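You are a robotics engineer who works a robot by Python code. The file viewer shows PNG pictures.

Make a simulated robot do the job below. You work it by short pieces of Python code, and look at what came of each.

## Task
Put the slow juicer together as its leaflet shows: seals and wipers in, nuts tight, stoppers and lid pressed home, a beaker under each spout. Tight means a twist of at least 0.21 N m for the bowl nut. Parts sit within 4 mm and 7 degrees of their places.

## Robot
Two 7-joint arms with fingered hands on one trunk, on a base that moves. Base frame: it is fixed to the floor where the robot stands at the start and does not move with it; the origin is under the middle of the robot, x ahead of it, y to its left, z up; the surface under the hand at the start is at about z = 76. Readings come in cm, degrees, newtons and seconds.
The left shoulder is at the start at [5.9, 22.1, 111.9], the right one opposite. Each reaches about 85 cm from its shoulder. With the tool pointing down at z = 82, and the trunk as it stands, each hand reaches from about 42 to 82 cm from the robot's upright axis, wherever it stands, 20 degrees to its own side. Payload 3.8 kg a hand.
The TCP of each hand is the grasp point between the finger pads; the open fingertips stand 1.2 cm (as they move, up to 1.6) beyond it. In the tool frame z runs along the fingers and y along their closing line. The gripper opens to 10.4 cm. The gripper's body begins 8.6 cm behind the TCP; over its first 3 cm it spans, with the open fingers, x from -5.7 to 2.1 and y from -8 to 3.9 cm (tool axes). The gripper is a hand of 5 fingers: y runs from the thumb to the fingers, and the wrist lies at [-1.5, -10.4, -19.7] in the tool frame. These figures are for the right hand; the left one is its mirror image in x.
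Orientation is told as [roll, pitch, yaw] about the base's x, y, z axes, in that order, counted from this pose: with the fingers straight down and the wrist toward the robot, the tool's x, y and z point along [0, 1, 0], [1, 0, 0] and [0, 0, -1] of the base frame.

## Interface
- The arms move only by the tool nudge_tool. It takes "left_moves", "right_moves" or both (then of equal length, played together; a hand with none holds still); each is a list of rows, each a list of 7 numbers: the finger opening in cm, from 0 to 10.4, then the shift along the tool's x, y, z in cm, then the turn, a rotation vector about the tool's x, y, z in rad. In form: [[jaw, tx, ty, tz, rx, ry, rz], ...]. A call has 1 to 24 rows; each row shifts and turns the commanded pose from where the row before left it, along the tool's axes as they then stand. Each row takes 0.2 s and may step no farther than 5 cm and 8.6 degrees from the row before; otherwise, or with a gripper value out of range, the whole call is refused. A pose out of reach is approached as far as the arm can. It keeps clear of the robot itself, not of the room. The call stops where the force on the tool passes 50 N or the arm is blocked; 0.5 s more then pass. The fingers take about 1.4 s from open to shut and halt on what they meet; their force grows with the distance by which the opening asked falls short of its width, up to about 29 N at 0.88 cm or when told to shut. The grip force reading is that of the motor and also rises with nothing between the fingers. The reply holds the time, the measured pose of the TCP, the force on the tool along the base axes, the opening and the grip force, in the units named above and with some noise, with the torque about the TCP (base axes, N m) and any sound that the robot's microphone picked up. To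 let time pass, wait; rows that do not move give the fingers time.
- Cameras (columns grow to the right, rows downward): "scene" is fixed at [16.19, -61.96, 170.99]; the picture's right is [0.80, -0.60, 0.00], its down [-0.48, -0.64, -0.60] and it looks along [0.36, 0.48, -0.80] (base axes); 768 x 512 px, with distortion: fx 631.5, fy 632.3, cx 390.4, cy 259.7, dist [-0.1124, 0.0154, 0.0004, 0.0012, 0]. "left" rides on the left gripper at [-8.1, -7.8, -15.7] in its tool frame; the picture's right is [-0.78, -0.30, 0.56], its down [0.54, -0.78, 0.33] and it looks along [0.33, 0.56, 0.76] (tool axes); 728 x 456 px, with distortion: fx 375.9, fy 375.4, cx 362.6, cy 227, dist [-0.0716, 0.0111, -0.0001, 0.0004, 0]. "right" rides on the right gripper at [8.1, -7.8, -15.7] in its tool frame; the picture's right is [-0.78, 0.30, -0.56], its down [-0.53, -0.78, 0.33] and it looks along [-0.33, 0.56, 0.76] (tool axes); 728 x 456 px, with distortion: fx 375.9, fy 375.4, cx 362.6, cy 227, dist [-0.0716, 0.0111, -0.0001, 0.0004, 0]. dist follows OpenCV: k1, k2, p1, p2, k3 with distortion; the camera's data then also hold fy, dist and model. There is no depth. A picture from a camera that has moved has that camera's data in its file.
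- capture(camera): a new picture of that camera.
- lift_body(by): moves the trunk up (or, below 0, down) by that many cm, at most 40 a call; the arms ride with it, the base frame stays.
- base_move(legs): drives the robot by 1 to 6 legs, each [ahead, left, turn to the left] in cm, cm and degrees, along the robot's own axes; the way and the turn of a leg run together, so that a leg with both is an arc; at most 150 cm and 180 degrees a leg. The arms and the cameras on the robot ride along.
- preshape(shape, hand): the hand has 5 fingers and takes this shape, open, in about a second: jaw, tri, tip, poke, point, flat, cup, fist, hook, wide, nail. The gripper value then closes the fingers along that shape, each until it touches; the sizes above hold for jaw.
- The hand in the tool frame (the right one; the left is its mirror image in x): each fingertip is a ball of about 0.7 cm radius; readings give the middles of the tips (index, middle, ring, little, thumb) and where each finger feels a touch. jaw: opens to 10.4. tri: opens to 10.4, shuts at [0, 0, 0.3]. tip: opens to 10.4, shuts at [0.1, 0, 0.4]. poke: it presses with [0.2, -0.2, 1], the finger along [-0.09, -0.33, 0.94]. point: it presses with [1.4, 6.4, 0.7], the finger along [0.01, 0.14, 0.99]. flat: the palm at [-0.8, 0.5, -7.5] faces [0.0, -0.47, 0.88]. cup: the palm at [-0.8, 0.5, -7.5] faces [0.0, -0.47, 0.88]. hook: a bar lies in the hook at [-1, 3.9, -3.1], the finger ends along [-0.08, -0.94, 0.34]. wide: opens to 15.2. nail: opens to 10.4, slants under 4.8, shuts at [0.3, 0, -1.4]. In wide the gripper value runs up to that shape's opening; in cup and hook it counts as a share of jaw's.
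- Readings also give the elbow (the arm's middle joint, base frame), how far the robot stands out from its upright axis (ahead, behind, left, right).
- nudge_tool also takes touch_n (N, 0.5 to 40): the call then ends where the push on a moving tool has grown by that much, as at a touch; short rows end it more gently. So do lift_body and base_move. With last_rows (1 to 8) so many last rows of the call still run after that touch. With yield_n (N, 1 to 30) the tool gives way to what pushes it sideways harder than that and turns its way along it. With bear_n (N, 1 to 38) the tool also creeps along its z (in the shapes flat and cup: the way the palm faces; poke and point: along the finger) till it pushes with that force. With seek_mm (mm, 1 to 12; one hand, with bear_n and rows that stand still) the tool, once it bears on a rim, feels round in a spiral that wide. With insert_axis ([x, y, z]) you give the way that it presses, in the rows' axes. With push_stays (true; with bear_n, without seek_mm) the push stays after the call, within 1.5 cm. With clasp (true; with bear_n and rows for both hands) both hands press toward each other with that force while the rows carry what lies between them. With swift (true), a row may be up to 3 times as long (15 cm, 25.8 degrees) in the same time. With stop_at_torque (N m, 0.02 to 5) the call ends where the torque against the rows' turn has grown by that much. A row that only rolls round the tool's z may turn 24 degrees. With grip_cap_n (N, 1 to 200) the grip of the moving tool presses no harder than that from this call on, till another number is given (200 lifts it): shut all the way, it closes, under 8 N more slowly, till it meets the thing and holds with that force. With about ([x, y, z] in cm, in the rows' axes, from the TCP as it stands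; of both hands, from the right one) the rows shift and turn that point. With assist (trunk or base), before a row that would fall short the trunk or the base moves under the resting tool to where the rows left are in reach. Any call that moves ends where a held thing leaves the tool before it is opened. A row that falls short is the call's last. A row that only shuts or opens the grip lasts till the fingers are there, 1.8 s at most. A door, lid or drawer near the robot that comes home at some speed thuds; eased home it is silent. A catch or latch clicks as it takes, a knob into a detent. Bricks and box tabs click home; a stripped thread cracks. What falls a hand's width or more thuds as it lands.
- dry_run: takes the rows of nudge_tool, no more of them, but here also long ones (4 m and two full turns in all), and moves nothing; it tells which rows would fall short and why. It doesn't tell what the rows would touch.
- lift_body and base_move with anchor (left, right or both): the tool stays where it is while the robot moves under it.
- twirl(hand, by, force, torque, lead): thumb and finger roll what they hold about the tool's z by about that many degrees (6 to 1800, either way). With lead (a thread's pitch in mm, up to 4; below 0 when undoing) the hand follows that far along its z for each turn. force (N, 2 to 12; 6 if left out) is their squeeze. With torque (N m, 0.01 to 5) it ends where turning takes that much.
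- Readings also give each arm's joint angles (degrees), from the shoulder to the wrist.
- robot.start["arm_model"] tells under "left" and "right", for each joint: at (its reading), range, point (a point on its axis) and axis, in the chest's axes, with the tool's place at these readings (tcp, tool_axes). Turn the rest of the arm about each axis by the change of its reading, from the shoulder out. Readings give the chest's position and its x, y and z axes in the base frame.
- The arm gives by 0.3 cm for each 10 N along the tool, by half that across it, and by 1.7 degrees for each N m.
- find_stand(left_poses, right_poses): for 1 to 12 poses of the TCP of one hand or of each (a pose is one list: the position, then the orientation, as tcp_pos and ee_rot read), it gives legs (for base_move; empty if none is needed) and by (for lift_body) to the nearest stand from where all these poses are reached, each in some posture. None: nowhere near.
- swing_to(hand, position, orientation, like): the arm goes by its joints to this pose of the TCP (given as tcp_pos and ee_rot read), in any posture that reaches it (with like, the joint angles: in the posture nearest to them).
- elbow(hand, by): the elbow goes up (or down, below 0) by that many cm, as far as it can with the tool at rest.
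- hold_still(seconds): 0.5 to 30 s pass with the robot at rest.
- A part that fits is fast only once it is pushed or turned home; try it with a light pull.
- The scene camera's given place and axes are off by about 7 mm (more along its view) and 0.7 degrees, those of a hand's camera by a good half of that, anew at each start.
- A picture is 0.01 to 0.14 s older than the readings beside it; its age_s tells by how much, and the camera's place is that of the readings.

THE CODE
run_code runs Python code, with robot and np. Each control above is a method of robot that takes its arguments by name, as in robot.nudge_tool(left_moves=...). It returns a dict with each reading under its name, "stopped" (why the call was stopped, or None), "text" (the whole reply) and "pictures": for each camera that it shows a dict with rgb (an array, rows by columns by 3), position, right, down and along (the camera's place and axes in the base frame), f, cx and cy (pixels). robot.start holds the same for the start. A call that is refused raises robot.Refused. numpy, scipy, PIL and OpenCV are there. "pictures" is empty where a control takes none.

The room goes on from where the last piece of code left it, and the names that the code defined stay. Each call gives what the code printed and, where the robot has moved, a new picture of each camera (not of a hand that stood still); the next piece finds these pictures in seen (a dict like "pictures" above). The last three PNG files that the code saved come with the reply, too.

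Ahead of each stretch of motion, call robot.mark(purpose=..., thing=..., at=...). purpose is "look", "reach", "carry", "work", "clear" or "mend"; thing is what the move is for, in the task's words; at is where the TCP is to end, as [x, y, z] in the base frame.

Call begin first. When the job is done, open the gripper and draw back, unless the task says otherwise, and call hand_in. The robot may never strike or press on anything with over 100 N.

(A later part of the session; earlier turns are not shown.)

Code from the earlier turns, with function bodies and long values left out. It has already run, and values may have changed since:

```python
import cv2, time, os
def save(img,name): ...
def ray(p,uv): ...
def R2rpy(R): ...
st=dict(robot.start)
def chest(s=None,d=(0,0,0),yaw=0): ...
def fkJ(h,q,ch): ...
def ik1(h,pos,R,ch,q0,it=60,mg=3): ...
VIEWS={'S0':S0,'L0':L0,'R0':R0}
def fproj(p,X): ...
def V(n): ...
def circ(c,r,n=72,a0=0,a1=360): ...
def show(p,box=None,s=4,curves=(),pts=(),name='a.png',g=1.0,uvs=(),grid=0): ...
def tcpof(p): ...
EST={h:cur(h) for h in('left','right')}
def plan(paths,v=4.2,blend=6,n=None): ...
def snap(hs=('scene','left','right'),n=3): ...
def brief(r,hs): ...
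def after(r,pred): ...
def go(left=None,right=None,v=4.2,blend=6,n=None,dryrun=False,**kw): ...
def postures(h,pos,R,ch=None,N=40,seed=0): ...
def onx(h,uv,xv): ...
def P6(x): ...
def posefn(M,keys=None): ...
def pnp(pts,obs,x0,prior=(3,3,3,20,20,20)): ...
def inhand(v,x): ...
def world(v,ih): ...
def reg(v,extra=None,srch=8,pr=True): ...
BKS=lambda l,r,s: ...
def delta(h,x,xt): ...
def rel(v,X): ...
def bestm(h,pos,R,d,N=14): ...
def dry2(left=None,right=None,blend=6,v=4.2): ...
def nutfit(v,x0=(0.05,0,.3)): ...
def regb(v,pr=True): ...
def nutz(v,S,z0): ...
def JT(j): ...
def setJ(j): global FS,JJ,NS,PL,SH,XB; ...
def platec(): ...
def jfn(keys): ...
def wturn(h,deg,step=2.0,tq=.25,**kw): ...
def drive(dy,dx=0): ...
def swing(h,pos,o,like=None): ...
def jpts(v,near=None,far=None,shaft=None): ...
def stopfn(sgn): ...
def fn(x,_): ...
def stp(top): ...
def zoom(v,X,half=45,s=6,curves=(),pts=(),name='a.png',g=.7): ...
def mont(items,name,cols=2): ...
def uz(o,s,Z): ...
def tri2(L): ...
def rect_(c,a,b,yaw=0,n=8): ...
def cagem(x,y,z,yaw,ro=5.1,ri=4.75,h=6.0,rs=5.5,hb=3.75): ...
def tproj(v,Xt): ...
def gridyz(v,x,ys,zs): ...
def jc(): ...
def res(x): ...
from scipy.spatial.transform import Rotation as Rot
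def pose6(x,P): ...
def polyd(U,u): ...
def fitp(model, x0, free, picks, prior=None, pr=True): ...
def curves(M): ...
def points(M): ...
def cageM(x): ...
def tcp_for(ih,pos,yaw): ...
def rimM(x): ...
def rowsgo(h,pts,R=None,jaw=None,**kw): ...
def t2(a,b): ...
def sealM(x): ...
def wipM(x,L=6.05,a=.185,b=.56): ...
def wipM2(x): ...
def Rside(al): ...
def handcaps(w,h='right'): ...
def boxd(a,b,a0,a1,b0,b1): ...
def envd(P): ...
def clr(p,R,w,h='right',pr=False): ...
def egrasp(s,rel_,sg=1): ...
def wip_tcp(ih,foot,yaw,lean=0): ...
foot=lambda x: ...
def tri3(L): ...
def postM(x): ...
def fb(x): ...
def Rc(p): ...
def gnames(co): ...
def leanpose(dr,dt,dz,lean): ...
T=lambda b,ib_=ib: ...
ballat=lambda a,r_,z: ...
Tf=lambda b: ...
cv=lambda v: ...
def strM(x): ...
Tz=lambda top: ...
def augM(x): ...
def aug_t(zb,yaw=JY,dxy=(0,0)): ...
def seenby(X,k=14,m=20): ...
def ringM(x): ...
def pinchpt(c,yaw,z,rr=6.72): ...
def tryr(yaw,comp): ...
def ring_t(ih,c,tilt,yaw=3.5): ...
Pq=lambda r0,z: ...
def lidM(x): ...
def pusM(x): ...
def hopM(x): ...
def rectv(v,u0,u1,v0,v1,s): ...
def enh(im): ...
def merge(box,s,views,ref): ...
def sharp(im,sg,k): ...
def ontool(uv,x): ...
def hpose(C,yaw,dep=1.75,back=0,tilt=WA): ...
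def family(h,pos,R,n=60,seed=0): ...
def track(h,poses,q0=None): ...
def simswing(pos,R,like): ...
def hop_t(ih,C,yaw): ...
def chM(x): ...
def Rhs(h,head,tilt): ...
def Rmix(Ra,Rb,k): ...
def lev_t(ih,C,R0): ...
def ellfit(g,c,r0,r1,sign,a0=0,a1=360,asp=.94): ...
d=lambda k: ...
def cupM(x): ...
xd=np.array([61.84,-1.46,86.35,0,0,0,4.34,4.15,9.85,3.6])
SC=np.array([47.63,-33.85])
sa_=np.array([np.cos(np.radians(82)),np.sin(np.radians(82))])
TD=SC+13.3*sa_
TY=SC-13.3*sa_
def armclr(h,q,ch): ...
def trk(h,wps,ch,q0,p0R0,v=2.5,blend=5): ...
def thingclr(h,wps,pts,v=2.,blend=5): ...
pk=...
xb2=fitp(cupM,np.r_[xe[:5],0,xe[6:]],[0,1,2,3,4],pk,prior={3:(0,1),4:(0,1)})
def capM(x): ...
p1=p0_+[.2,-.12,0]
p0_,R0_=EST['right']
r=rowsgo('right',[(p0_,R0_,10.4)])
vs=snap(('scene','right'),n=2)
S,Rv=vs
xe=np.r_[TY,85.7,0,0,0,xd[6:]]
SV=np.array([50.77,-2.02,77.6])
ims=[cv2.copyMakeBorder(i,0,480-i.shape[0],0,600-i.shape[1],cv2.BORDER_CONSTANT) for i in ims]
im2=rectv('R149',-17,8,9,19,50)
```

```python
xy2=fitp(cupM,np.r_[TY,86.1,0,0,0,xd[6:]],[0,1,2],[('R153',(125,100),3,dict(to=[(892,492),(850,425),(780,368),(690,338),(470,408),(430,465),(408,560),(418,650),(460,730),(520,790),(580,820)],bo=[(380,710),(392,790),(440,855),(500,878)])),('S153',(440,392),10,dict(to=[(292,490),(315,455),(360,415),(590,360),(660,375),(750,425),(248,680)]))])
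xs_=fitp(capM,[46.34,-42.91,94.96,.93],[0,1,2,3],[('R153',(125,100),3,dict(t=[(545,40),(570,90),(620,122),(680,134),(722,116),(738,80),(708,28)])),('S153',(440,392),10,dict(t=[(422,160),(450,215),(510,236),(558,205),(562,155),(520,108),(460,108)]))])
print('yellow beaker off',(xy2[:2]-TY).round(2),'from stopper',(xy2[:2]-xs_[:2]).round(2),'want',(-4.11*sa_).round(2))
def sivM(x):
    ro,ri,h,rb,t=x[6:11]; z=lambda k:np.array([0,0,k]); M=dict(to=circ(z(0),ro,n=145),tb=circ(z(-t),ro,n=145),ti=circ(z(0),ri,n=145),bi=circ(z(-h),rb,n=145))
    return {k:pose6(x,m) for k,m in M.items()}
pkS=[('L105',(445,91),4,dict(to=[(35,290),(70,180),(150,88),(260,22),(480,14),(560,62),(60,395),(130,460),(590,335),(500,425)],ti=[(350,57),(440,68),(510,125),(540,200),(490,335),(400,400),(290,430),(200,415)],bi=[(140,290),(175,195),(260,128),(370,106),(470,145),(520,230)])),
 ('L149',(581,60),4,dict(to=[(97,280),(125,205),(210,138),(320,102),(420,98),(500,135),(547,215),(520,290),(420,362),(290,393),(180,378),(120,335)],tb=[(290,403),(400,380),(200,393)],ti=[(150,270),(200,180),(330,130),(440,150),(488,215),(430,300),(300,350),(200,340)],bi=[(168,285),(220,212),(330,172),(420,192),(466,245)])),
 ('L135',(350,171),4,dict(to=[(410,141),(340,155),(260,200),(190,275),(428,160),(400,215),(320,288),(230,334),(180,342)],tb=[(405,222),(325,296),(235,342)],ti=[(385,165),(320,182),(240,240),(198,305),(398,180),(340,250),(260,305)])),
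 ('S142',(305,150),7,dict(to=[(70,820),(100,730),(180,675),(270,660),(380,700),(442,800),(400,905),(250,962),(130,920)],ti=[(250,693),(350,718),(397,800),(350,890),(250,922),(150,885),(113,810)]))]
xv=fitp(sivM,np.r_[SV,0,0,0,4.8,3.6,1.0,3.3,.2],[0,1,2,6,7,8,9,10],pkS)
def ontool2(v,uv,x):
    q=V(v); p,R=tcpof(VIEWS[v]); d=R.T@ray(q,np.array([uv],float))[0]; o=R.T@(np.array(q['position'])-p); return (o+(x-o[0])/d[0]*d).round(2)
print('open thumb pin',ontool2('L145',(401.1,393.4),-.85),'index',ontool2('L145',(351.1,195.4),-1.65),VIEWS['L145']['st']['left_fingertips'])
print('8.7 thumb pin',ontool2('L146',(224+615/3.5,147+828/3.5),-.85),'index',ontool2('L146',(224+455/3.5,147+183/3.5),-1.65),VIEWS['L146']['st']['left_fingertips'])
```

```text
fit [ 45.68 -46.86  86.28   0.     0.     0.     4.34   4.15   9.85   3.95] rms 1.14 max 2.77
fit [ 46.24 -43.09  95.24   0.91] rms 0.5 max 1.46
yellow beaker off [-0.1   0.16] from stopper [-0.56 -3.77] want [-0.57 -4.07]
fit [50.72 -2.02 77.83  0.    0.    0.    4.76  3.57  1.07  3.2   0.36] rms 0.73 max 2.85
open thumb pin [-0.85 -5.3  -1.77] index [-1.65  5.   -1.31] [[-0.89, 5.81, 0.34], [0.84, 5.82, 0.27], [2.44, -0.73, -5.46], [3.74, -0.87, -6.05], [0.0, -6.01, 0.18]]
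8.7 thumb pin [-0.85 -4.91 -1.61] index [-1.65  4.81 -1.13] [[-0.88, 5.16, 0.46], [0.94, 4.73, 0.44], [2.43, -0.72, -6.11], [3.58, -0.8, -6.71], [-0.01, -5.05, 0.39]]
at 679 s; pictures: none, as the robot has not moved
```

```python
def Rsv(head,tilt,pit=.8): 
    R=Rhs('right',head,tilt); return R@Rot.from_euler('x',pit,degrees=True).as_matrix()
RS=Rsv(105,3); print((RS@np.array([0,-5.5,.3])).round(2),(RS@np.array([.9,5.5,.42])).round(2),(RS@np.array([-.9,5.5,.42])).round(2))
GS=np.array([50.72,-2.02,77.7]); PS=GS+[0,0,3.2]
p0_,R0_=EST['right']; ch=chest()
tipsP=np.array([[0,-6.8,1],[0,7,1],[1.7,7,0],[-1.7,7,0],[0,7.4,-4],[2.4,4,-8],[-5.8,3,-7],[-4.4,0,-5]])
def clr_all(h,wps,pts,s0,blend=5):
    sv=EST[h]; EST[h]=s0
    try: PP=plan({h:wps},1.5,blend)[h]
    finally: EST[h]=sv
    best={}
    for p,R,j in PP:
        for X in p+pts@R.T:
            d=np.hypot(*(X[:2]-SC)); u=np.array([(X[:2]-SC)@[sa_[1],-sa_[0]],(X[:2]-SC)@sa_])
            D=dict(juicer=min(np.hypot(max(d-rr,0),max(X[2]-zt,0)) for rr,zt in ((7.5,99.2),(5.6,108.7))),dark=np.hypot(max(np.hypot(*(X[:2]-TD))-4.4,0),max(X[2]-86.3,0)),
              plate=np.linalg.norm([max(abs(u[0])-12.6,0),max(abs(u[1])-7,0),max(X[2]-90,89.2-X[2],0)]),nut=np.hypot(max(np.hypot(X[0]-37.74,X[1]+35.29)-1.7,0),max(X[2]-92.8,0)),
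              spout=np.linalg.norm([max(abs(u[0])-1.4,0),max(abs(u[1])-10.8,0),max(X[2]-95.3,90.3-X[2],0)]))
            for k,v in D.items(): best[k]=min(best.get(k,99),round(float(v),1))
    return best
for hm in (110,125):
    RM=Rhs('right',hm,3)
    wo=[(p0_+[-.3,-2.5,5],R0_,10.4),(np.array([37,-51,96.]),RM,10.4),(np.array([29.5,-38,97.]),RM,10.4),(np.array([33,-19,97.]),RM,10.4),(np.array([47,-5,89.]),RS,10.4),(PS+[0,0,2],RS,10.4),(PS,RS,10.4)]
    Q,n,mg,c=trk('right',wo+[(GS,RS)],ch,st['right_joint angles'],EST['right']); print(hm,Q[-1].round(0),round(n,2),mg.round(0),round(c,1),clr_all('right',wo,tipsP,EST['right']))
    dry2(right=wo+[(GS,RS)],v=4.5,blend=5)
```

```text
[-5.32 -1.41 -0.22] [ 5.07  2.32 -0.45] [ 5.53  0.58 -0.54]
110 [-65. 146.  44. 111.  41. -38.  94.] 3.46 [ 1.  1. 79.  1. 23. 62. 78.] 2.7 {'juicer': 2.7, 'dark': 8.3, 'plate': 5.7, 'nut': 3.1, 'spout': 2.3}
22 ['right hand would fall short: row 11, 12, 13, 14 (row 11: joint 4 at its end (1 is at the shoulder); short by 0.6 cm and 0.0 degrees; another posture of the arm reaches the last pose; with assist the robot looks for a place from which the rows are in reach)']
125 [-65. 146.  44. 111.  41. -38.  94.] 1.57 [ 1.  1. 79.  1. 27. 51. 78.] 2.7 {'juicer': 3.1, 'dark': 8.9, 'plate': 5.6, 'nut': 3.0, 'spout': 1.8}
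24 ['right hand would fall short: row 15, 16 (row 15: joint 4 at its end (1 is at the shoulder); short by 4.3 cm and 1.0 degrees; another posture of the arm reaches the last pose; with assist the robot looks for a place from which the rows are in reach)']
at 679 s; pictures: scene
```

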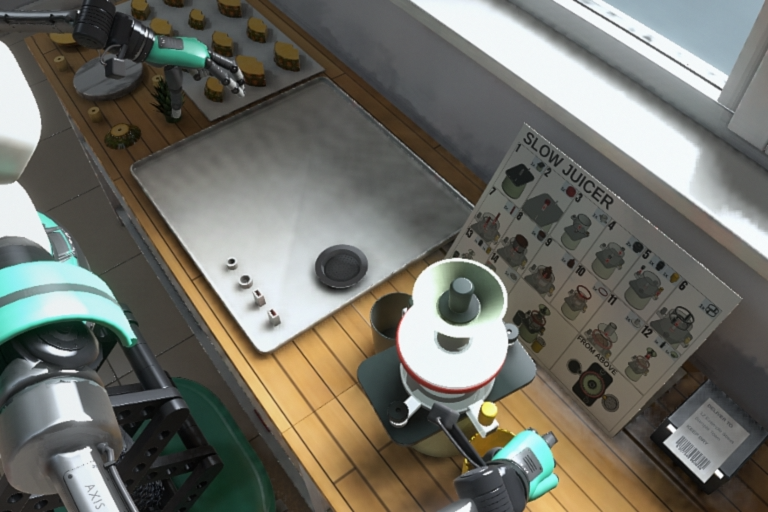

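```python
RS=Rsv(100,3,-.6); print((RS@np.array([0,-5.5,.3])).round(2),(RS@np.array([.9,5.5,.42])).round(2),(RS@np.array([-.9,5.5,.42])).round(2))
tipsQ=np.r_[tipsP,circ([0,0,1.2],4.7,n=12)]
for xm in (38,41):
    RM=Rhs('right',100,6)
    wo=[(p0_+[-.3,-3,6],R0_,10.4),(np.array([42,-51,105.]),RM,10.4),(np.array([xm,-42,114.5]),RM,10.4),(np.array([xm+1,-25,114.5]),RM,10.4),(np.array([48,-8,99.]),RS,10.4),(PS+[0,0,4],RS,10.4),(PS,RS,10.4)]
    Q,n,mg,c=trk('right',wo+[(GS,RS)],ch,st['right_joint angles'],EST['right']); print(xm,Q[-1].round(0),round(n,2),mg.round(0),round(c,1),clr_all('right',wo[1:],tipsQ,wo[0][:2]))
    dry2(right=wo+[(GS,RS)],v=4.7,blend=5)
```

```text
[-5.42 -0.94 -0.36] [ 5.26  1.86 -0.31] [ 5.57  0.09 -0.41]
38 [-65. 146.  44. 113.  38. -42. 101.] 1.16 [ 1.  1. 83. 13. 42. 42. 71.] 3.8 {'juicer': 3.7, 'dark': 7.9, 'plate': 5.0, 'nut': 10.3, 'spout': 0.9}
23 ['every row is in reach']
41 [-65. 146.  44. 113.  38. -42. 101.] 1.16 [ 1.  1. 83. 15. 42. 34. 71.] 3.8 {'juicer': 2.9, 'dark': 7.9, 'plate': 5.0, 'nut': 10.3, 'spout': 0.9}
23 ['every row is in reach']
at 679 s; pictures: scene
```

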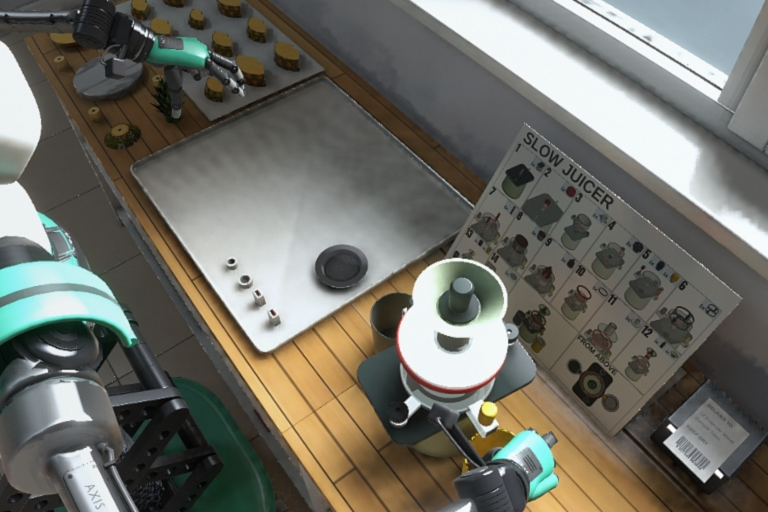

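```python
for hm,tl,xm,zm in ((100,6,41,114.5),(85,12,41,114.5),(85,15,43,116),(75,15,43,116)):
    RM=Rhs('right',hm,tl)
    wo=[(p0_+[-.3,-3,6],R0_,10.4),(np.array([43,-51,105.]),RM,10.4),(np.array([xm,-42,zm]),RM,10.4),(np.array([xm+1,-25,zm]),RM,10.4),(np.array([49,-8,99.]),RS,10.4),(PS+[0,0,4],RS,10.4),(PS,RS,10.4)]
    Q,n,mg,c=trk('right',wo+[(GS,RS)],ch,st['right_joint angles'],EST['right']); print(hm,tl,xm,[q.round(0).astype(int).tolist() for q in Q[::6]],Q[-1].round(0),round(c,1))
print([(round(t[0]),t[1].round(0).astype(int).tolist(),t[2].round(0).tolist()) for t in postures('right',GS,RS,ch,N=20)[:6]])
```

```text
100 6 41 [[53, 99, -64, 90, 121, -36, -14], [60, 104, -51, 87, 120, -59, -21], [63, 106, -33, 96, 115, -75, -10], [55, 97, -12, 114, 106, -81, 17], [64, 67, -22, 126, 78, -94, 38], [63, 50, -42, 125, 53, -91, 48], [54, 41, -56, 117, 33, -79, 52]] [ 48.  40. -60. 111.  25. -70.  54.] 3.8
85 12 41 [[53, 99, -64, 90, 121, -36, -14], [59, 107, -52, 90, 120, -55, -10], [60, 113, -34, 100, 117, -68, 5], [50, 112, -14, 118, 112, -68, 31], [14, 120, 14, 128, 103, -53, 49], [-16, 144, 27, 125, 86, -32, 72], [-54, 146, 45, 117, 51, -43, 95]] [-65. 146.  44. 113.  38. -42. 101.] 3.8
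85 15 43 [[53, 99, -64, 90, 121, -36, -14], [59, 106, -52, 89, 122, -55, -11], [58, 108, -31, 94, 116, -71, 5], [46, 103, -6, 110, 108, -75, 30], [14, 116, 16, 124, 106, -56, 46], [-13, 140, 26, 126, 90, -34, 67], [-47, 146, 42, 119, 55, -41, 94]] [-65. 146.  44. 113.  38. -42. 101.] 3.8
75 15 43 [[53, 99, -64, 90, 121, -36, -14], [57, 109, -52, 92, 119, -51, -3], [55, 114, -31, 99, 115, -64, 16], [42, 115, -8, 114, 111, -66, 40], [16, 124, 12, 125, 106, -52, 55], [-12, 143, 24, 126, 91, -32, 69], [-47, 146, 42, 119, 55, -41, 94]] [-65. 146.  44. 113.  38. -42. 101.] 3.8
[(33, [30, 27, -39, 111, 16, -76, 36], [17.0, -28.0, 89.0]), (33, [21, 13, -26, 111, 7, -79, 22], [14.0, -22.0, 86.0]), (33, [34, 30, -43, 111, 18, -75, 40], [18.0, -30.0, 90.0]), (33, [50, 40, -62, 111, 26, -69, 55], [22.0, -34.0, 96.0]), (27, [17, 4, -20, 111, 2, -80, 12], [12.0, -18.0, 85.0]), (19, [86, 44, -103, 111, -145, 57, -102], [28.0, -35.0, 107.0])]
at 679 s; pictures: none, as the robot has not moved
```

```python
RM=Rhs('right',100,6)
wa=[(p0_+[-.2,-1.2,4.5],R0_,10.4),(np.array([45,-51,94.]),R0_,10.4),(np.array([43,-51,106.]),RM,10.4),(np.array([41,-42,115.]),RM,10.4),(np.array([42,-24,115.]),RM,10.4)]
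print(clr_all('right',wa,tipsP,EST['right'],blend=3))
robot.mark(purpose='clear',thing='yellow beaker',at=[45.,-51.,94.])
r=go(right=wa,v=4.0,blend=3)
robot.mark(purpose='reach',thing='sieve',at=[float(v) for v in GS])
wb=[(np.array([48.5,-8,100.]),RS,10.4),(PS+[0,0,4],RS,10.4),(PS,RS,10.4)]
Q,n,mg,c=trk('right',wb+[(GS,RS)],chest(),st['right_joint angles'],EST['right']); print(Q[-1].round(0),n,mg.round(0),c)
if n<.1 and mg.min()>8 and c>3: go(right=wb,v=4.0,blend=4)
vs=snap(); S,L,Rv=vs
print(zoom(Rv,xv[:3],half=150,s=3.5,name='a.png',g=.6,curves=[sivM(xv)['to'],sivM(xv)['ti']]))
print(zoom(S,[45.7,-46,85],half=60,s=8,name='c.png',g=.8,curves=[cupM(np.r_[TY,86.2,0,0,0,xd[6:]])['to'],cupM(np.r_[TY,86.2,0,0,0,xd[6:]])['bo']]))
print(st['right_fingertips'])
```

```text
{'juicer': 4.4, 'dark': 21.6, 'plate': 5.3, 'nut': 9.7, 'spout': 3.8}
right tcp [41.9, -23.84, 114.75] [5.8, -0.1, 9.8] F [-0.2, -0.6, -0.2] T [-0.03, 0.04, 0.01] open 10.4 grip 0.0 q [27.8, 106.9, 13.5, 120.1, 111.1, -72.3, 26.6] est [ 41.95 -23.96 114.91] [ 5.96 -0.03  9.93]
  > right joints allow a turn about the tool's z of: [130.0, -130.0]
  > stops so far: 1
[-65. 146.  45. 113.  38. -43. 101.] 0.9305775262833226 [  1.   1. 100.  17.  53.  45.  71.] 8.386605701319404
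views ['S154', 'L154', 'R154']
(-13, 62)
(430, 396)
[[0.9, 5.91, 0.28], [-0.89, 5.98, 0.4], [-2.46, -0.72, -5.59], [-3.68, -0.79, -6.19], [-0.03, -6.01, 0.17]]
at 683 s; pictures: scene, right, a.png, c.png
```

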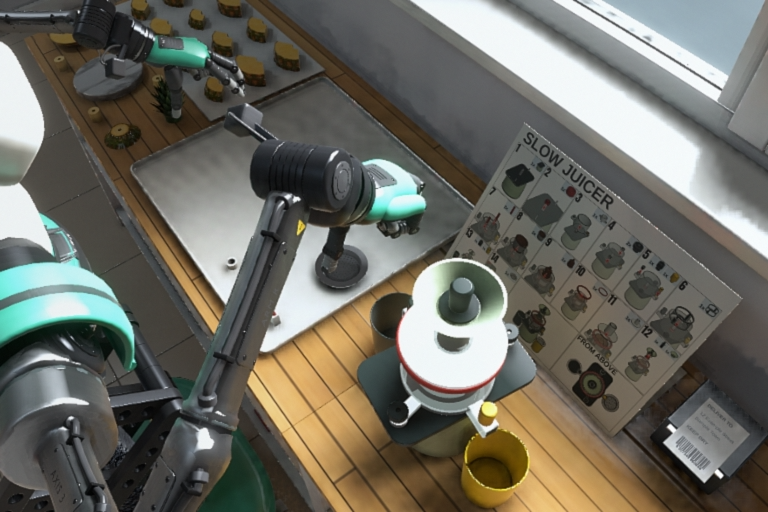

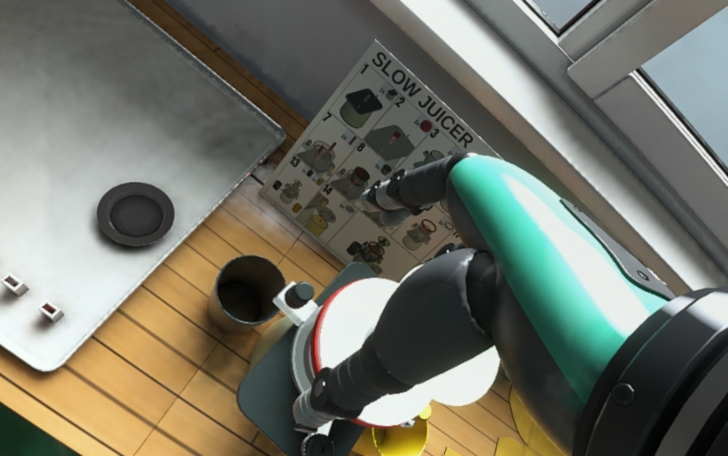

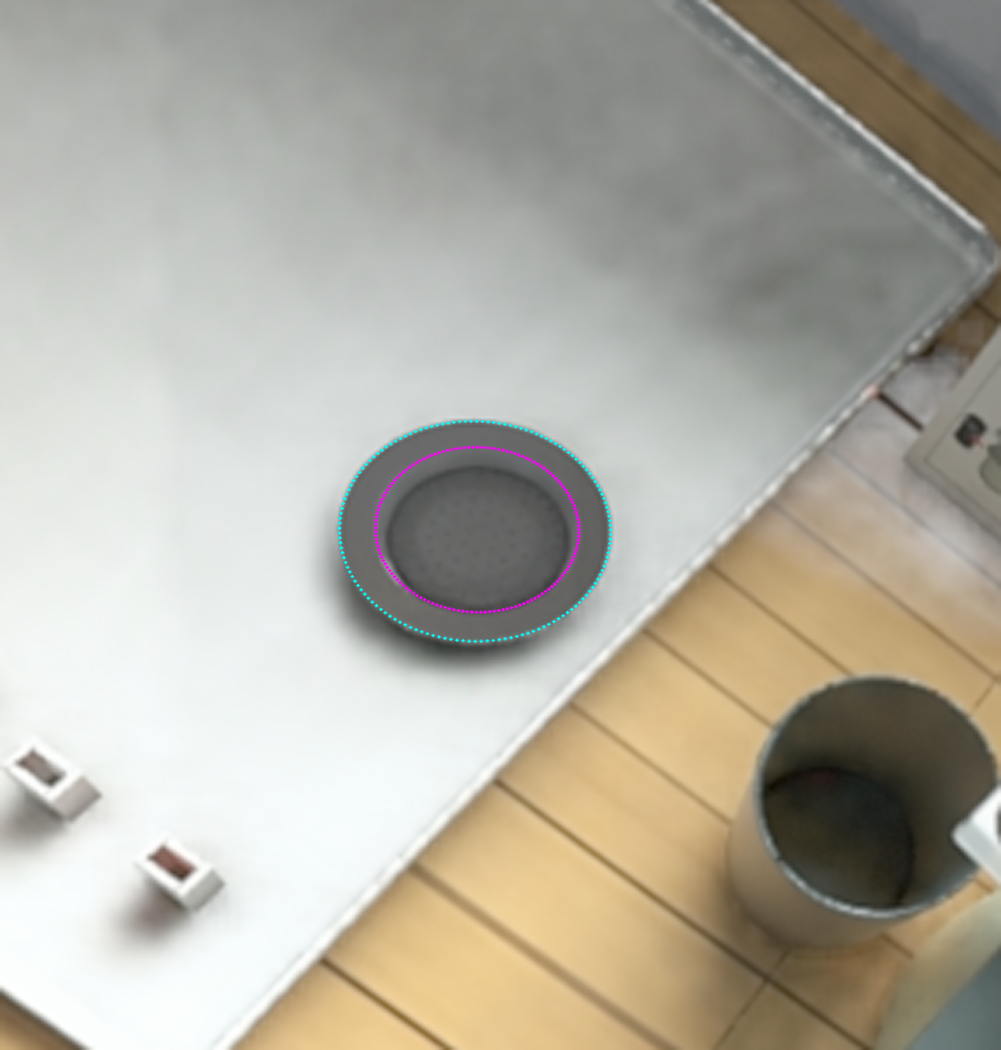

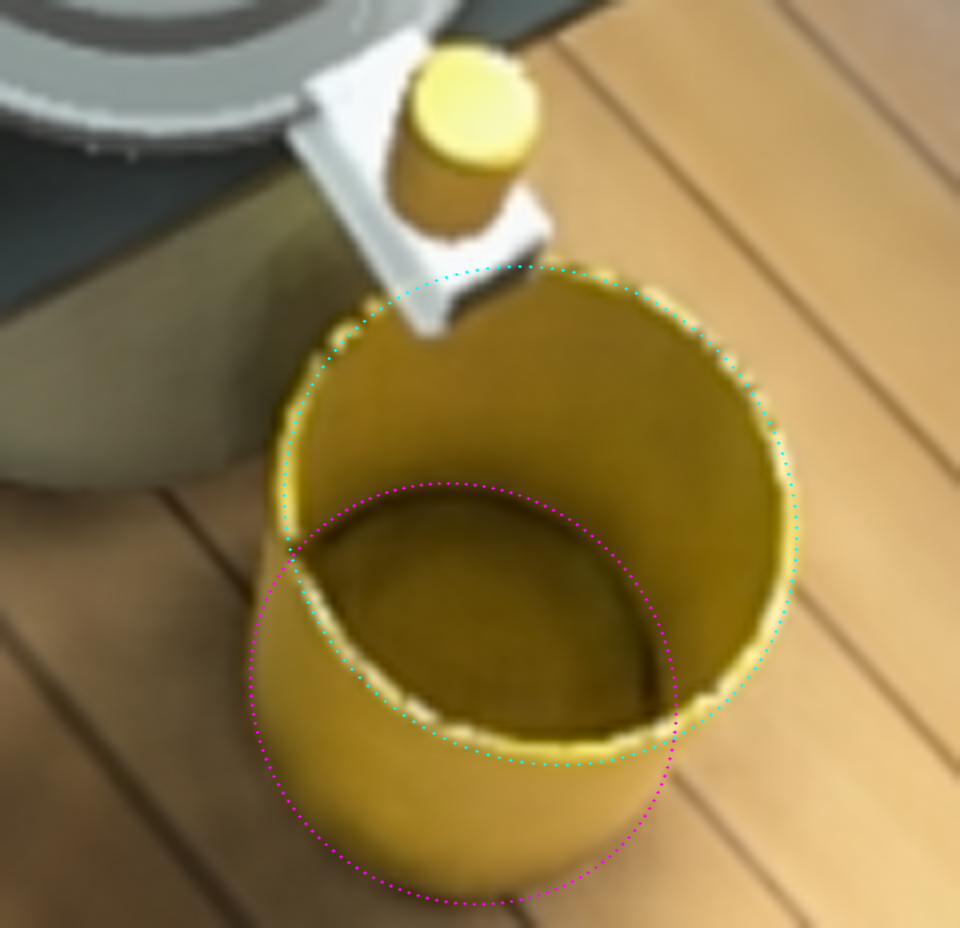

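```python
ch=chest(); q0=np.array(st['right_joint angles'])
for pe,like in ((PS+[0,0,3],[50,40,-62,111,26,-69,55]),(PS+[0,0,3],[35,33,-43,112,19,-76,41]),(PS+[0,0,3],[65,45,-76,112,31,-63,68])):
    q1,n=ik1('right',pe,RS,ch,like); print('to',q1.round(0),round(n,2))
    for k in np.linspace(0,1,9):
        q=q0+(q1-q0)*k; p,Rt,P__,_=fkJ('right',q,ch); W=p+tipsP@Rt.T
        d=np.hypot(*(W[:,:2]-SC).T); dj=min(np.hypot(np.maximum(d-rr,0),np.maximum(W[:,2]-zt,0)).min() for rr,zt in ((7.5,99.2),(5.6,108.7),(1.4,111)))
        dd=np.hypot(np.maximum(np.hypot(*(W[:,:2]-TD).T)-4.4,0),np.maximum(W[:,2]-86.3,0)).min()
        print('  ',p.round(1),np.round(R2rpy(Rt)),'juicer',dj.round(1),'arm',round(armclr('right',q,ch),1),'dark',dd.round(1),'elbow',P__[3].round(0))
```

```text
to [ 55.  41. -59. 116.  32. -78.  54.] 0.01
   [ 41.7 -23.9 114.8] [ 6. -0. 10.] juicer 7.2 arm 8.6 dark 27.5 elbow [  5. -44. 123.]
   [ 43.9 -26.5 110.3] [9. 1. 5.] juicer 1.9 arm 3.1 dark 22.9 elbow [  7. -46. 118.]
   [ 45.8 -27.4 105.2] [10.  3.  1.] juicer 0.2 arm -0.8 dark 17.8 elbow [  8. -46. 114.]
   [ 47.6 -26.5 100. ] [11.  5. -1.] juicer 0.0 arm -4.2 dark 12.6 elbow [ 10. -46. 110.]
   [ 49.  -23.9  95.1] [11.  6. -1.] juicer 0.0 arm -3.5 dark 7.6 elbow [ 13. -44. 107.]
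   [ 50.2 -19.8  90.9] [10.  6. -0.] juicer 1.8 arm 0.2 dark 4.3 elbow [ 15. -43. 103.]
   [ 50.9 -14.6  87.5] [8. 6. 2.] juicer 7.0 arm 3.9 dark 3.8 elbow [ 18. -40. 101.]
   [51.2 -8.6 85.2] [6. 3. 5.] juicer 13.0 arm 7.4 dark 4.7 elbow [ 21. -37.  99.]
   [50.7 -2.  83.9] [ 3. -1. 10.] juicer 19.7 arm 9.4 dark 10.1 elbow [ 24. -34.  98.]
to [ 40.  30. -41. 116.  24. -84.  41.] 0.01
   [ 41.7 -23.9 114.8] [ 6. -0. 10.] juicer 7.2 arm 8.6 dark 27.5 elbow [  5. -44. 123.]
   [ 44.  -26.6 110.1] [7. 1. 6.] juicer 2.0 arm 3.0 dark 22.7 elbow [  7. -46. 118.]
   [ 46.  -27.6 104.8] [8. 2. 3.] juicer 0.3 arm -1.0 dark 17.4 elbow [  9. -46. 113.]
   [ 47.7 -26.9  99.3] [9. 4. 2.] juicer 0.0 arm -4.2 dark 12.0 elbow [ 11. -45. 108.]
   [ 49.1 -24.5  94.1] [8. 5. 2.] juicer 0.0 arm -3.7 dark 6.9 elbow [ 13. -44. 104.]
   [ 50.1 -20.5  89.7] [7. 5. 3.] juicer 1.5 arm -0.0 dark 3.6 elbow [ 15. -41. 100.]
   [ 50.8 -15.2  86.4] [6. 5. 5.] juicer 6.8 arm 3.5 dark 3.1 elbow [ 17. -38.  96.]
   [51.  -9.  84.4] [5. 3. 7.] juicer 12.9 arm 8.2 dark 4.0 elbow [ 19. -34.  94.]
   [50.7 -2.  83.9] [ 3. -1. 10.] juicer 19.7 arm 12.1 dark 10.1 elbow [ 21. -30.  92.]
to [ 70.  46. -75. 116.  38. -71.  63.] 0.0
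   [ 41.7 -23.9 114.8] [ 6. -0. 10.] juicer 7.2 arm 8.6 dark 27.5 elbow [  5. -44. 123.]
   [ 43.9 -26.5 110.5] [10.  1.  3.] juicer 2.0 arm 3.2 dark 23.1 elbow [  6. -46. 119.]
   [ 45.9 -27.1 105.5] [12.  3. -1.] juicer 0.1 arm -0.7 dark 18.1 elbow [  8. -46. 115.]
   [ 47.7 -25.8 100.5] [14.  5. -3.] juicer 0.0 arm -4.2 dark 13.0 elbow [ 10. -46. 111.]
   [ 49.3 -22.8  95.8] [14.  6. -3.] juicer 0.2 arm -3.1 dark 8.2 elbow [ 13. -45. 108.]
   [ 50.5 -18.5  91.7] [13.  6. -2.] juicer 2.6 arm 1.1 dark 5.2 elbow [ 16. -43. 106.]
   [ 51.2 -13.3  88.4] [11.  6.  1.] juicer 7.9 arm 4.9 dark 5.0 elbow [ 19. -41. 104.]
   [51.2 -7.7 85.8] [7. 3. 5.] juicer 13.7 arm 7.6 dark 5.6 elbow [ 22. -39. 103.]
   [50.7 -2.  83.9] [ 3. -1. 10.] juicer 19.7 arm 8.5 dark 10.1 elbow [ 26. -36. 103.]
at 683 s; pictures: none, as the robot has not moved
```

```python
for mid,hm in (([52,-8,116],100),([55,-8,117],100),([52,-6,116],115),([55,-10,114],115),([50,-4,118],100),([56,-6,112],100)):
    wb=[(np.array(mid,float),Rsv(hm,3),10.4),(np.array([51.5,-2.5,100.]),RS,10.4),(PS+[0,0,4],RS,10.4),(PS,RS,10.4)]
    Q,n,mg,c=trk('right',wb+[(GS,RS)],chest(),st['right_joint angles'],EST['right']); print(mid,hm,[q[:4].round(0).astype(int).tolist() for q in Q[::4]],Q[-1].round(0),round(c,1))
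```

```text
[52, -8, 116] 100 [[23, 111, 16, 119], [2, 132, 31, 112], [-9, 146, 37, 106], [-21, 146, 41, 114], [-36, 146, 44, 118], [-53, 146, 46, 117], [-65, 146, 45, 113]] [-65. 146.  45. 113.  38. -43. 101.] 8.5
[55, -8, 117] 100 [[23, 111, 17, 119], [1, 131, 31, 110], [-12, 146, 39, 99], [-19, 146, 42, 108], [-30, 146, 44, 117], [-45, 146, 45, 118], [-64, 146, 47, 114]] [-65. 146.  45. 113.  38. -43. 101.] 8.5
[52, -6, 116] 115 [[23, 110, 17, 119], [1, 129, 32, 112], [-12, 143, 41, 103], [-19, 146, 40, 111], [-33, 146, 44, 118], [-49, 146, 45, 118], [-65, 146, 46, 113]] [-65. 146.  45. 113.  38. -43. 101.] 8.5
[55, -10, 114] 115 [[23, 110, 17, 119], [-3, 129, 32, 109], [-16, 141, 38, 100], [-21, 146, 39, 112], [-36, 146, 44, 118], [-54, 146, 46, 117], [-65, 146, 45, 113]] [-65. 146.  45. 113.  38. -43. 101.] 8.5
[50, -4, 118] 100 [[24, 110, 16, 119], [5, 131, 31, 115], [-7, 146, 42, 106], [-17, 146, 45, 111], [-29, 146, 44, 117], [-45, 146, 44, 118], [-63, 146, 47, 114]] [-65. 146.  45. 113.  38. -43. 101.] 8.5
[56, -6, 112] 100 [[23, 110, 16, 119], [1, 130, 29, 114], [-14, 146, 37, 103], [-24, 146, 44, 108], [-33, 146, 44, 118], [-49, 146, 45, 118], [-65, 146, 46, 113]] [-65. 146.  45. 113.  38. -43. 101.] 8.5
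at 683 s; pictures: none, as the robot has not moved
```

```python
r=robot.elbow(hand='right',by=-13); after(r,{'right':EST['right']}); brief(r,['right']); print(r['right_elbow'])
wb=[(np.array([49,-8,106.]),RS,10.4),(PS+[0,0,8],RS,10.4),(PS,RS,10.4)]
Q,n,mg,c=trk('right',wb+[(GS,RS)],chest(),st['right_joint angles'],EST['right']); print(Q[-1].round(0),n,mg.round(0),c,clr_all('right',wb,tipsP,EST['right']))
if n<.1 and mg.min()>8 and c>3: go(right=wb,v=4.0,blend=4)
vs=snap(); S,L,Rv=vs
print(zoom(Rv,xv[:3],half=150,s=3.5,name='a.png',g=.6,curves=[sivM(xv)['to'],sivM(xv)['ti']]))
print(zoom(L,xv[:3]+[0,0,1],half=65,s=7,name='b.png',g=.6,curves=[sivM(xv)['to'],sivM(xv)['ti']]))
print(st['right_fingertips'])
```

```text
right tcp [41.94, -23.88, 115.13] [6.0, -0.2, 9.9] F [-0.7, -0.4, 0.2] T [-0.02, 0.0, 0.0] open 10.4 grip 0.1 q [-41.4, 95.0, 89.6, 120.0, 100.3, -86.0, 30.6] est [ 41.94 -23.94 114.96] [ 5.97 -0.1   9.9 ]
  > right hand out of reach, approached as far as the arm can: row 1
  > stops so far: 1
[9.97, -46.06, 116.56]
[-65. 146.  45. 113.  38. -43. 101.] 0.9556766381447587 [ 1.  1. 58. 21. 65. 30. 71.] 8.484262365490329 {'juicer': 7.4, 'dark': 9.8, 'plate': 20.0, 'nut': 22.7, 'spout': 15.2}
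views ['S155', 'L155', 'R155']
(-14, 64)
(592, 50)
[[0.9, 5.91, 0.28], [-0.89, 5.98, 0.4], [-2.46, -0.72, -5.59], [-3.68, -0.79, -6.19], [-0.03, -6.01, 0.17]]
at 685 s; pictures: scene, a.png, b.png
```

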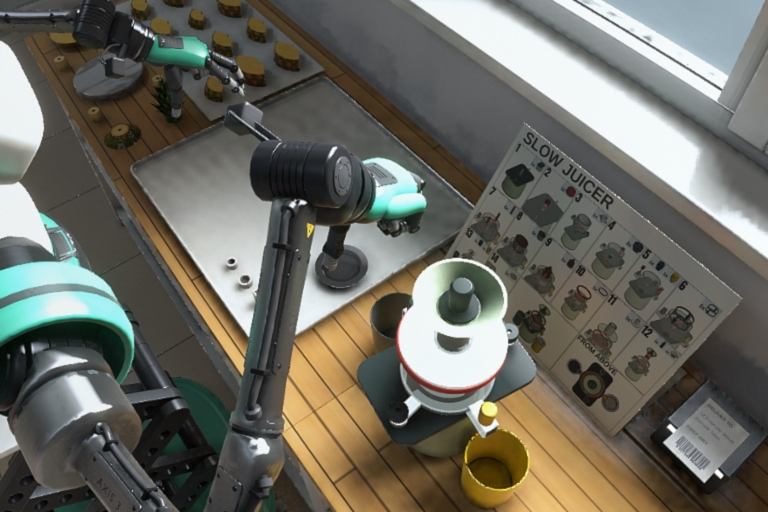

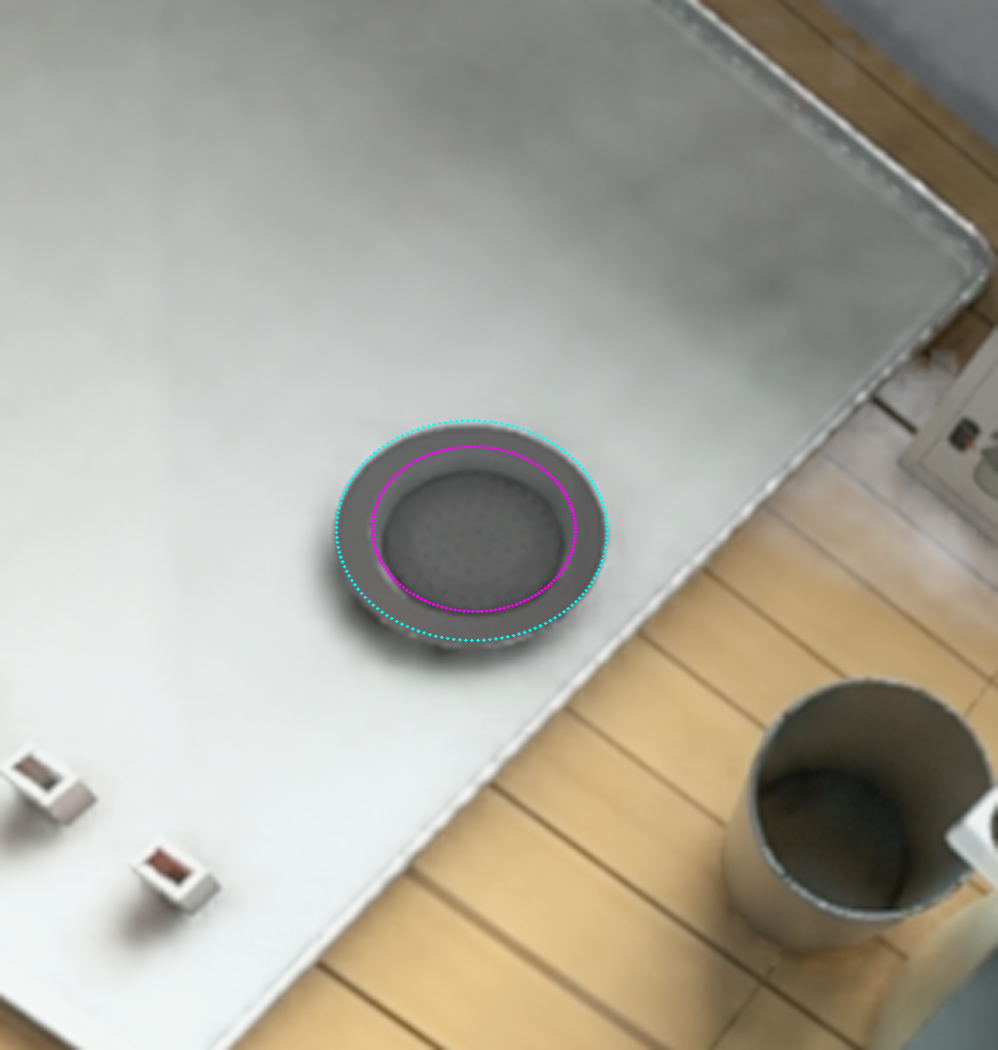

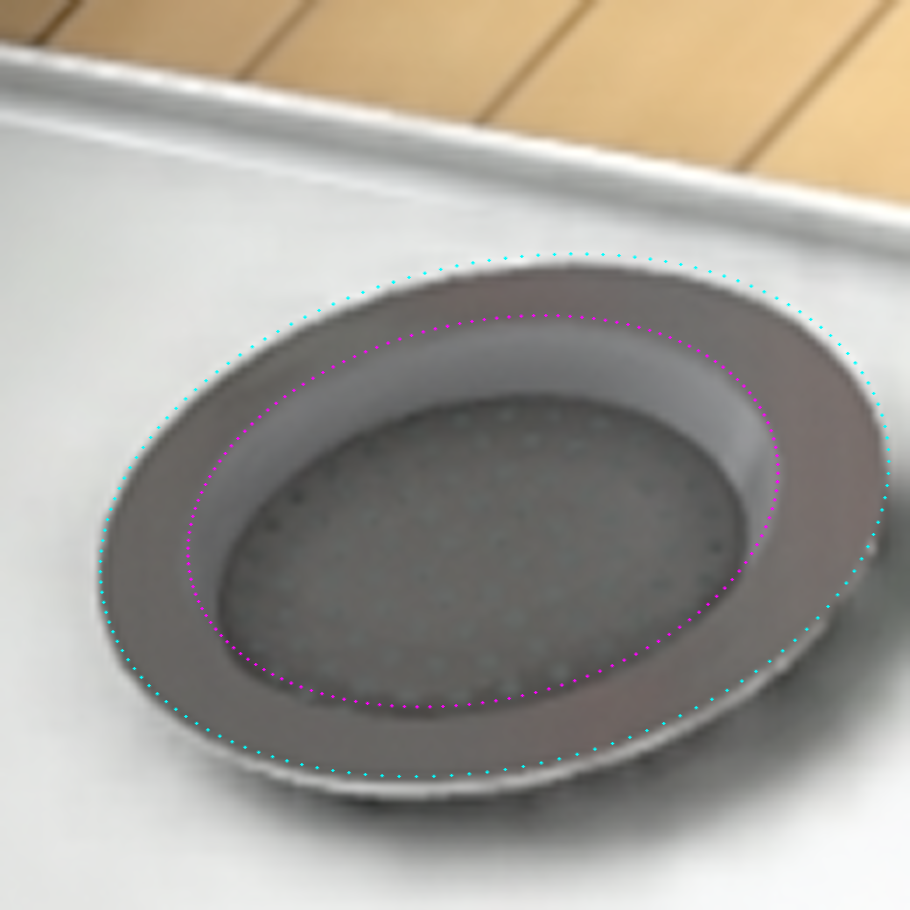

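```python
ch=chest(); q0=np.array(st['right_joint angles'])
def simR(pe,Re,like,pr=True):
    q1,n=ik1('right',np.array(pe,float),Re,ch,like); dj=99;da=99;TP=[]
    for k in np.linspace(0,1,21):
        q=q0+(q1-q0)*k; p,Rt,P__,_=fkJ('right',q,ch); W=p+tipsP@Rt.T; TP.append(p)
        d=np.hypot(*(W[:,:2]-SC).T); dj=min(dj,min(np.hypot(np.maximum(d-rr,0),np.maximum(W[:,2]-zt,0)).min() for rr,zt in ((7.5,99.2),(5.6,108.7),(1.4,111)))); da=min(da,armclr('right',q,ch))
    TP=np.array(TP); print(pe,q1.round(0),round(n,2),'juicer',dj.round(1),'arm',round(da,1),'len',np.linalg.norm(np.diff(TP,axis=0),axis=1).sum().round(1),'mid',TP[[5,10,15]].round(0).tolist())
    return q1
for pe in ([42,-22,115],[45,-14,114],[48,-8,112],[48,-8,106]):
    for like in ([60,55,-25,122,60,-98,38],[30,70,10,122,75,-95,30],[85,55,-45,122,65,-88,50]):
        simR(pe,RS,like)
```

```text
[42, -22, 115] [  70.   62.  -12.  122.   82. -110.   34.] 0.0 juicer 1.3 arm 3.2 len 18.3 mid [[40.0, -30.0, 114.0], [40.0, -31.0, 113.0], [41.0, -28.0, 113.0]]
[42, -22, 115] [  76.   71.  -22.  122.   87. -102.   35.] 0.01 juicer 3.0 arm 4.7 len 13.7 mid [[41.0, -28.0, 115.0], [40.0, -29.0, 114.0], [41.0, -26.0, 114.0]]
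[42, -22, 115] [ 85.  76. -32. 122.  91. -97.  35.] 0.0 juicer 4.2 arm 5.7 len 11.2 mid [[41.0, -27.0, 115.0], [41.0, -28.0, 114.0], [41.0, -26.0, 114.0]]
[45, -14, 114] [  79.   48.  -26.  121.   72. -112.   42.] 0.0 juicer 0.0 arm -0.3 len 30.3 mid [[40.0, -31.0, 113.0], [41.0, -31.0, 110.0], [44.0, -24.0, 110.0]]
[45, -14, 114] [  81.   51.  -29.  121.   74. -110.   43.] 0.0 juicer 0.0 arm 0.2 len 28.9 mid [[40.0, -31.0, 113.0], [41.0, -30.0, 110.0], [44.0, -23.0, 110.0]]
[45, -14, 114] [  91.   59.  -41.  121.   80. -101.   45.] 0.02 juicer 1.0 arm 2.3 len 24.1 mid [[41.0, -29.0, 113.0], [42.0, -28.0, 111.0], [44.0, -22.0, 112.0]]
[48, -8, 112] [  80.   37.  -33.  117.   62. -112.   45.] 0.0 juicer 0.0 arm -1.8 len 41.9 mid [[41.0, -33.0, 111.0], [43.0, -32.0, 107.0], [47.0, -21.0, 107.0]]
[48, -8, 112] [  83.   40.  -36.  117.   64. -109.   47.] 0.01 juicer 0.0 arm -1.8 len 40.1 mid [[41.0, -32.0, 112.0], [43.0, -31.0, 107.0], [47.0, -21.0, 107.0]]
[48, -8, 112] [  92.   47.  -48.  117.   72. -101.   50.] 0.01 juicer 0.0 arm -0.5 len 34.9 mid [[41.0, -31.0, 112.0], [44.0, -29.0, 109.0], [47.0, -19.0, 109.0]]
[48, -8, 106] [  70.   41.  -34.  123.   57. -106.   46.] 0.0 juicer 0.0 arm -2.9 len 41.0 mid [[41.0, -32.0, 110.0], [43.0, -31.0, 105.0], [47.0, -21.0, 103.0]]
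[48, -8, 106] [  73.   44.  -37.  123.   59. -103.   47.] 0.01 juicer 0.0 arm -2.4 len 39.4 mid [[41.0, -32.0, 110.0], [43.0, -30.0, 105.0], [47.0, -20.0, 103.0]]
[48, -8, 106] [ 84.  52. -50. 123.  67. -94.  52.] 0.01 juicer 0.0 arm -1.6 len 34.1 mid [[42.0, -30.0, 111.0], [44.0, -28.0, 106.0], [47.0, -18.0, 105.0]]
at 685 s; pictures: none, as the robot has not moved
```

```python
pn,Rn=EST['right']; wb=[(np.array([49,-8,106.]),RS,10.4),(PS+[0,0,8],RS,10.4),(PS,RS,10.4)]
for pe in (pn.round(2).tolist(),[42,-22,117]):
  for like in ([40,88,8,120,100,-88,31],[60,84,-12,120,98,-90,31],[80,82,-30,120,97,-91,32],[100,82,-50,120,97,-91,32],[120,84,-70,120,97,-90,32]):
    q1=simR(pe,Rn,like); Q,n,mg,c=trk('right',wb+[(GS,RS)],ch,q1,(np.array(pe),Rn)); print('      then',Q[-1].round(0),round(n,2),mg.round(0))
```

```text
[41.94, -23.94, 114.96] [ 27. 108.  13. 120. 112. -72.  26.] 0.01 juicer 7.3 arm 8.7 len 5.6 mid [[42.0, -22.0, 115.0], [42.0, -21.0, 115.0], [42.0, -22.0, 115.0]]
      then [-65. 146.  45. 113.  38. -43. 101.] 0.96 [  1.   1. 100.  21.  52.  46.  71.]
[41.94, -23.94, 114.96] [  69.   73.  -15.  120.   90. -100.   32.] 0.01 juicer 3.3 arm 5.0 len 11.8 mid [[41.0, -28.0, 115.0], [40.0, -29.0, 114.0], [41.0, -28.0, 114.0]]
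      then [ 52.  41. -64. 112.  27. -69.  56.] 0.01 [ 94.  64.  83.  21.  75.  15. 116.]
[41.94, -23.94, 114.96] [ 81.  80. -30. 120.  95. -93.  31.] 0.0 juicer 4.7 arm 6.2 len 8.5 mid [[41.0, -27.0, 115.0], [41.0, -28.0, 115.0], [41.0, -26.0, 114.0]]
      then [ 59.  43. -72. 112.  29. -67.  61.] 0.01 [ 87.  66.  75.  21.  71.  20. 111.]
[41.94, -23.94, 114.96] [100.  83. -50. 120.  98. -90.  31.] 0.02 juicer 5.3 arm 6.7 len 7.0 mid [[41.0, -26.0, 115.0], [41.0, -27.0, 115.0], [41.0, -26.0, 114.0]]
      then [ 70.  45. -85. 112.  32. -63.  68.] 0.01 [ 71.  65.  62.  21.  68.  26. 104.]
[41.94, -23.94, 114.96] [119.  84. -70. 120.  99. -88.  31.] 0.0 juicer 5.5 arm 7.0 len 6.4 mid [[41.0, -26.0, 115.0], [41.0, -27.0, 115.0], [42.0, -25.0, 114.0]]
      then [  85.   44. -101.  112.   35.  -58.   77.] 0.01 [51. 64. 46. 21. 66. 28. 95.]
[42, -22, 117] [ 24. 115.  17. 118. 118. -68.  26.] 0.0 juicer 7.4 arm 8.8 len 8.4 mid [[42.0, -21.0, 115.0], [42.0, -19.0, 116.0], [42.0, -20.0, 116.0]]
      then [-65. 146.  45. 113.  38. -43. 101.] 0.96 [  1.   1. 100.  22.  46.  49.  71.]
[42, -22, 117] [  77.   64.  -17.  118.   86. -108.   35.] 0.0 juicer 2.6 arm 4.4 len 17.2 mid [[40.0, -29.0, 115.0], [40.0, -31.0, 114.0], [41.0, -27.0, 114.0]]
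      then [ 50.  40. -62. 112.  26. -70.  55.] 0.01 [ 93.  63.  85.  21.  79.   7. 117.]
[42, -22, 117] [  86.   72.  -30.  118.   92. -100.   35.] 0.0 juicer 4.0 arm 5.7 len 13.0 mid [[41.0, -28.0, 115.0], [41.0, -29.0, 115.0], [41.0, -26.0, 115.0]]
      then [ 58.  43. -71. 112.  29. -67.  61.] 0.01 [ 84.  66.  76.  21.  73.  15. 111.]
[42, -22, 117] [102.  77. -49. 118.  97. -94.  35.] 0.0 juicer 5.2 arm 6.6 len 10.3 mid [[41.0, -27.0, 115.0], [41.0, -27.0, 115.0], [42.0, -25.0, 116.0]]
      then [ 70.  45. -85. 112.  32. -63.  68.] 0.01 [ 68.  68.  62.  21.  69.  21. 104.]
[42, -22, 117] [121.  80. -69. 118.  99. -91.  34.] 0.0 juicer 5.8 arm 7.1 len 9.0 mid [[41.0, -27.0, 115.0], [41.0, -27.0, 115.0], [42.0, -24.0, 116.0]]
      then [  85.   44. -101.  112.   35.  -58.   77.] 0.01 [50. 67. 46. 21. 66. 25. 95.]
at 685 s; pictures: none, as the robot has not moved
```

```python
pe=[42,-23.5,115.2]; q1=simR(pe,Rn,[92,82,-42,120,97,-91,31])
swing('right',pe,Rn,like=q1)
Q,n,mg,c=trk('right',wb+[(GS,RS)],chest(),st['right_joint angles'],EST['right']); print(Q[-1].round(0),n,mg.round(0),c,clr_all('right',wb,tipsP,EST['right']))
if n<.1 and mg.min()>8 and c>3: go(right=wb,v=4.0,blend=4)
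vs=snap(); S,L,Rv=vs
print(zoom(Rv,xv[:3],half=150,s=3.5,name='a.png',g=.6,curves=[sivM(xv)['to'],sivM(xv)['ti']]))
print(zoom(L,xv[:3]+[0,0,1],half=65,s=7,name='b.png',g=.6,curves=[sivM(xv)['to'],sivM(xv)['ti']]))
print(st['right_fingertips'])
```

```text
[42, -23.5, 115.2] [ 93.  81. -42. 120.  96. -92.  32.] 0.01 juicer 5.2 arm 6.5 len 8.0 mid [[41.0, -27.0, 115.0], [41.0, -27.0, 115.0], [41.0, -26.0, 115.0]]
right tcp [42.13, -23.38, 115.07] [6.0, -0.1, 10.1] F [0.0, 0.6, -0.1] T [-0.03, 0.02, -0.01] open 10.4 grip 0.1 q [-67.6, 98.0, 120.3, 118.4, 99.1, -91.0, 31.7] est [ 42.04 -23.49 115.19] [ 5.97 -0.13  9.94]
  > stops so far: 1
[-65. 146.  48. 114.  40. -46.  99.] 0.009767492073663533 [ 1.  1. 30. 21. 66. 25. 73.] 7.920430813894496 {'juicer': 7.8, 'dark': 9.8, 'plate': 20.0, 'nut': 23.0, 'spout': 15.2}
views ['S156', 'L156', 'R156']
(-13, 67)
(589, 48)
[[0.9, 5.91, 0.28], [-0.89, 5.98, 0.4], [-2.46, -0.72, -5.59], [-3.68, -0.79, -6.19], [-0.03, -6.01, 0.17]]
at 690 s; pictures: scene, right, a.png, b.png
```

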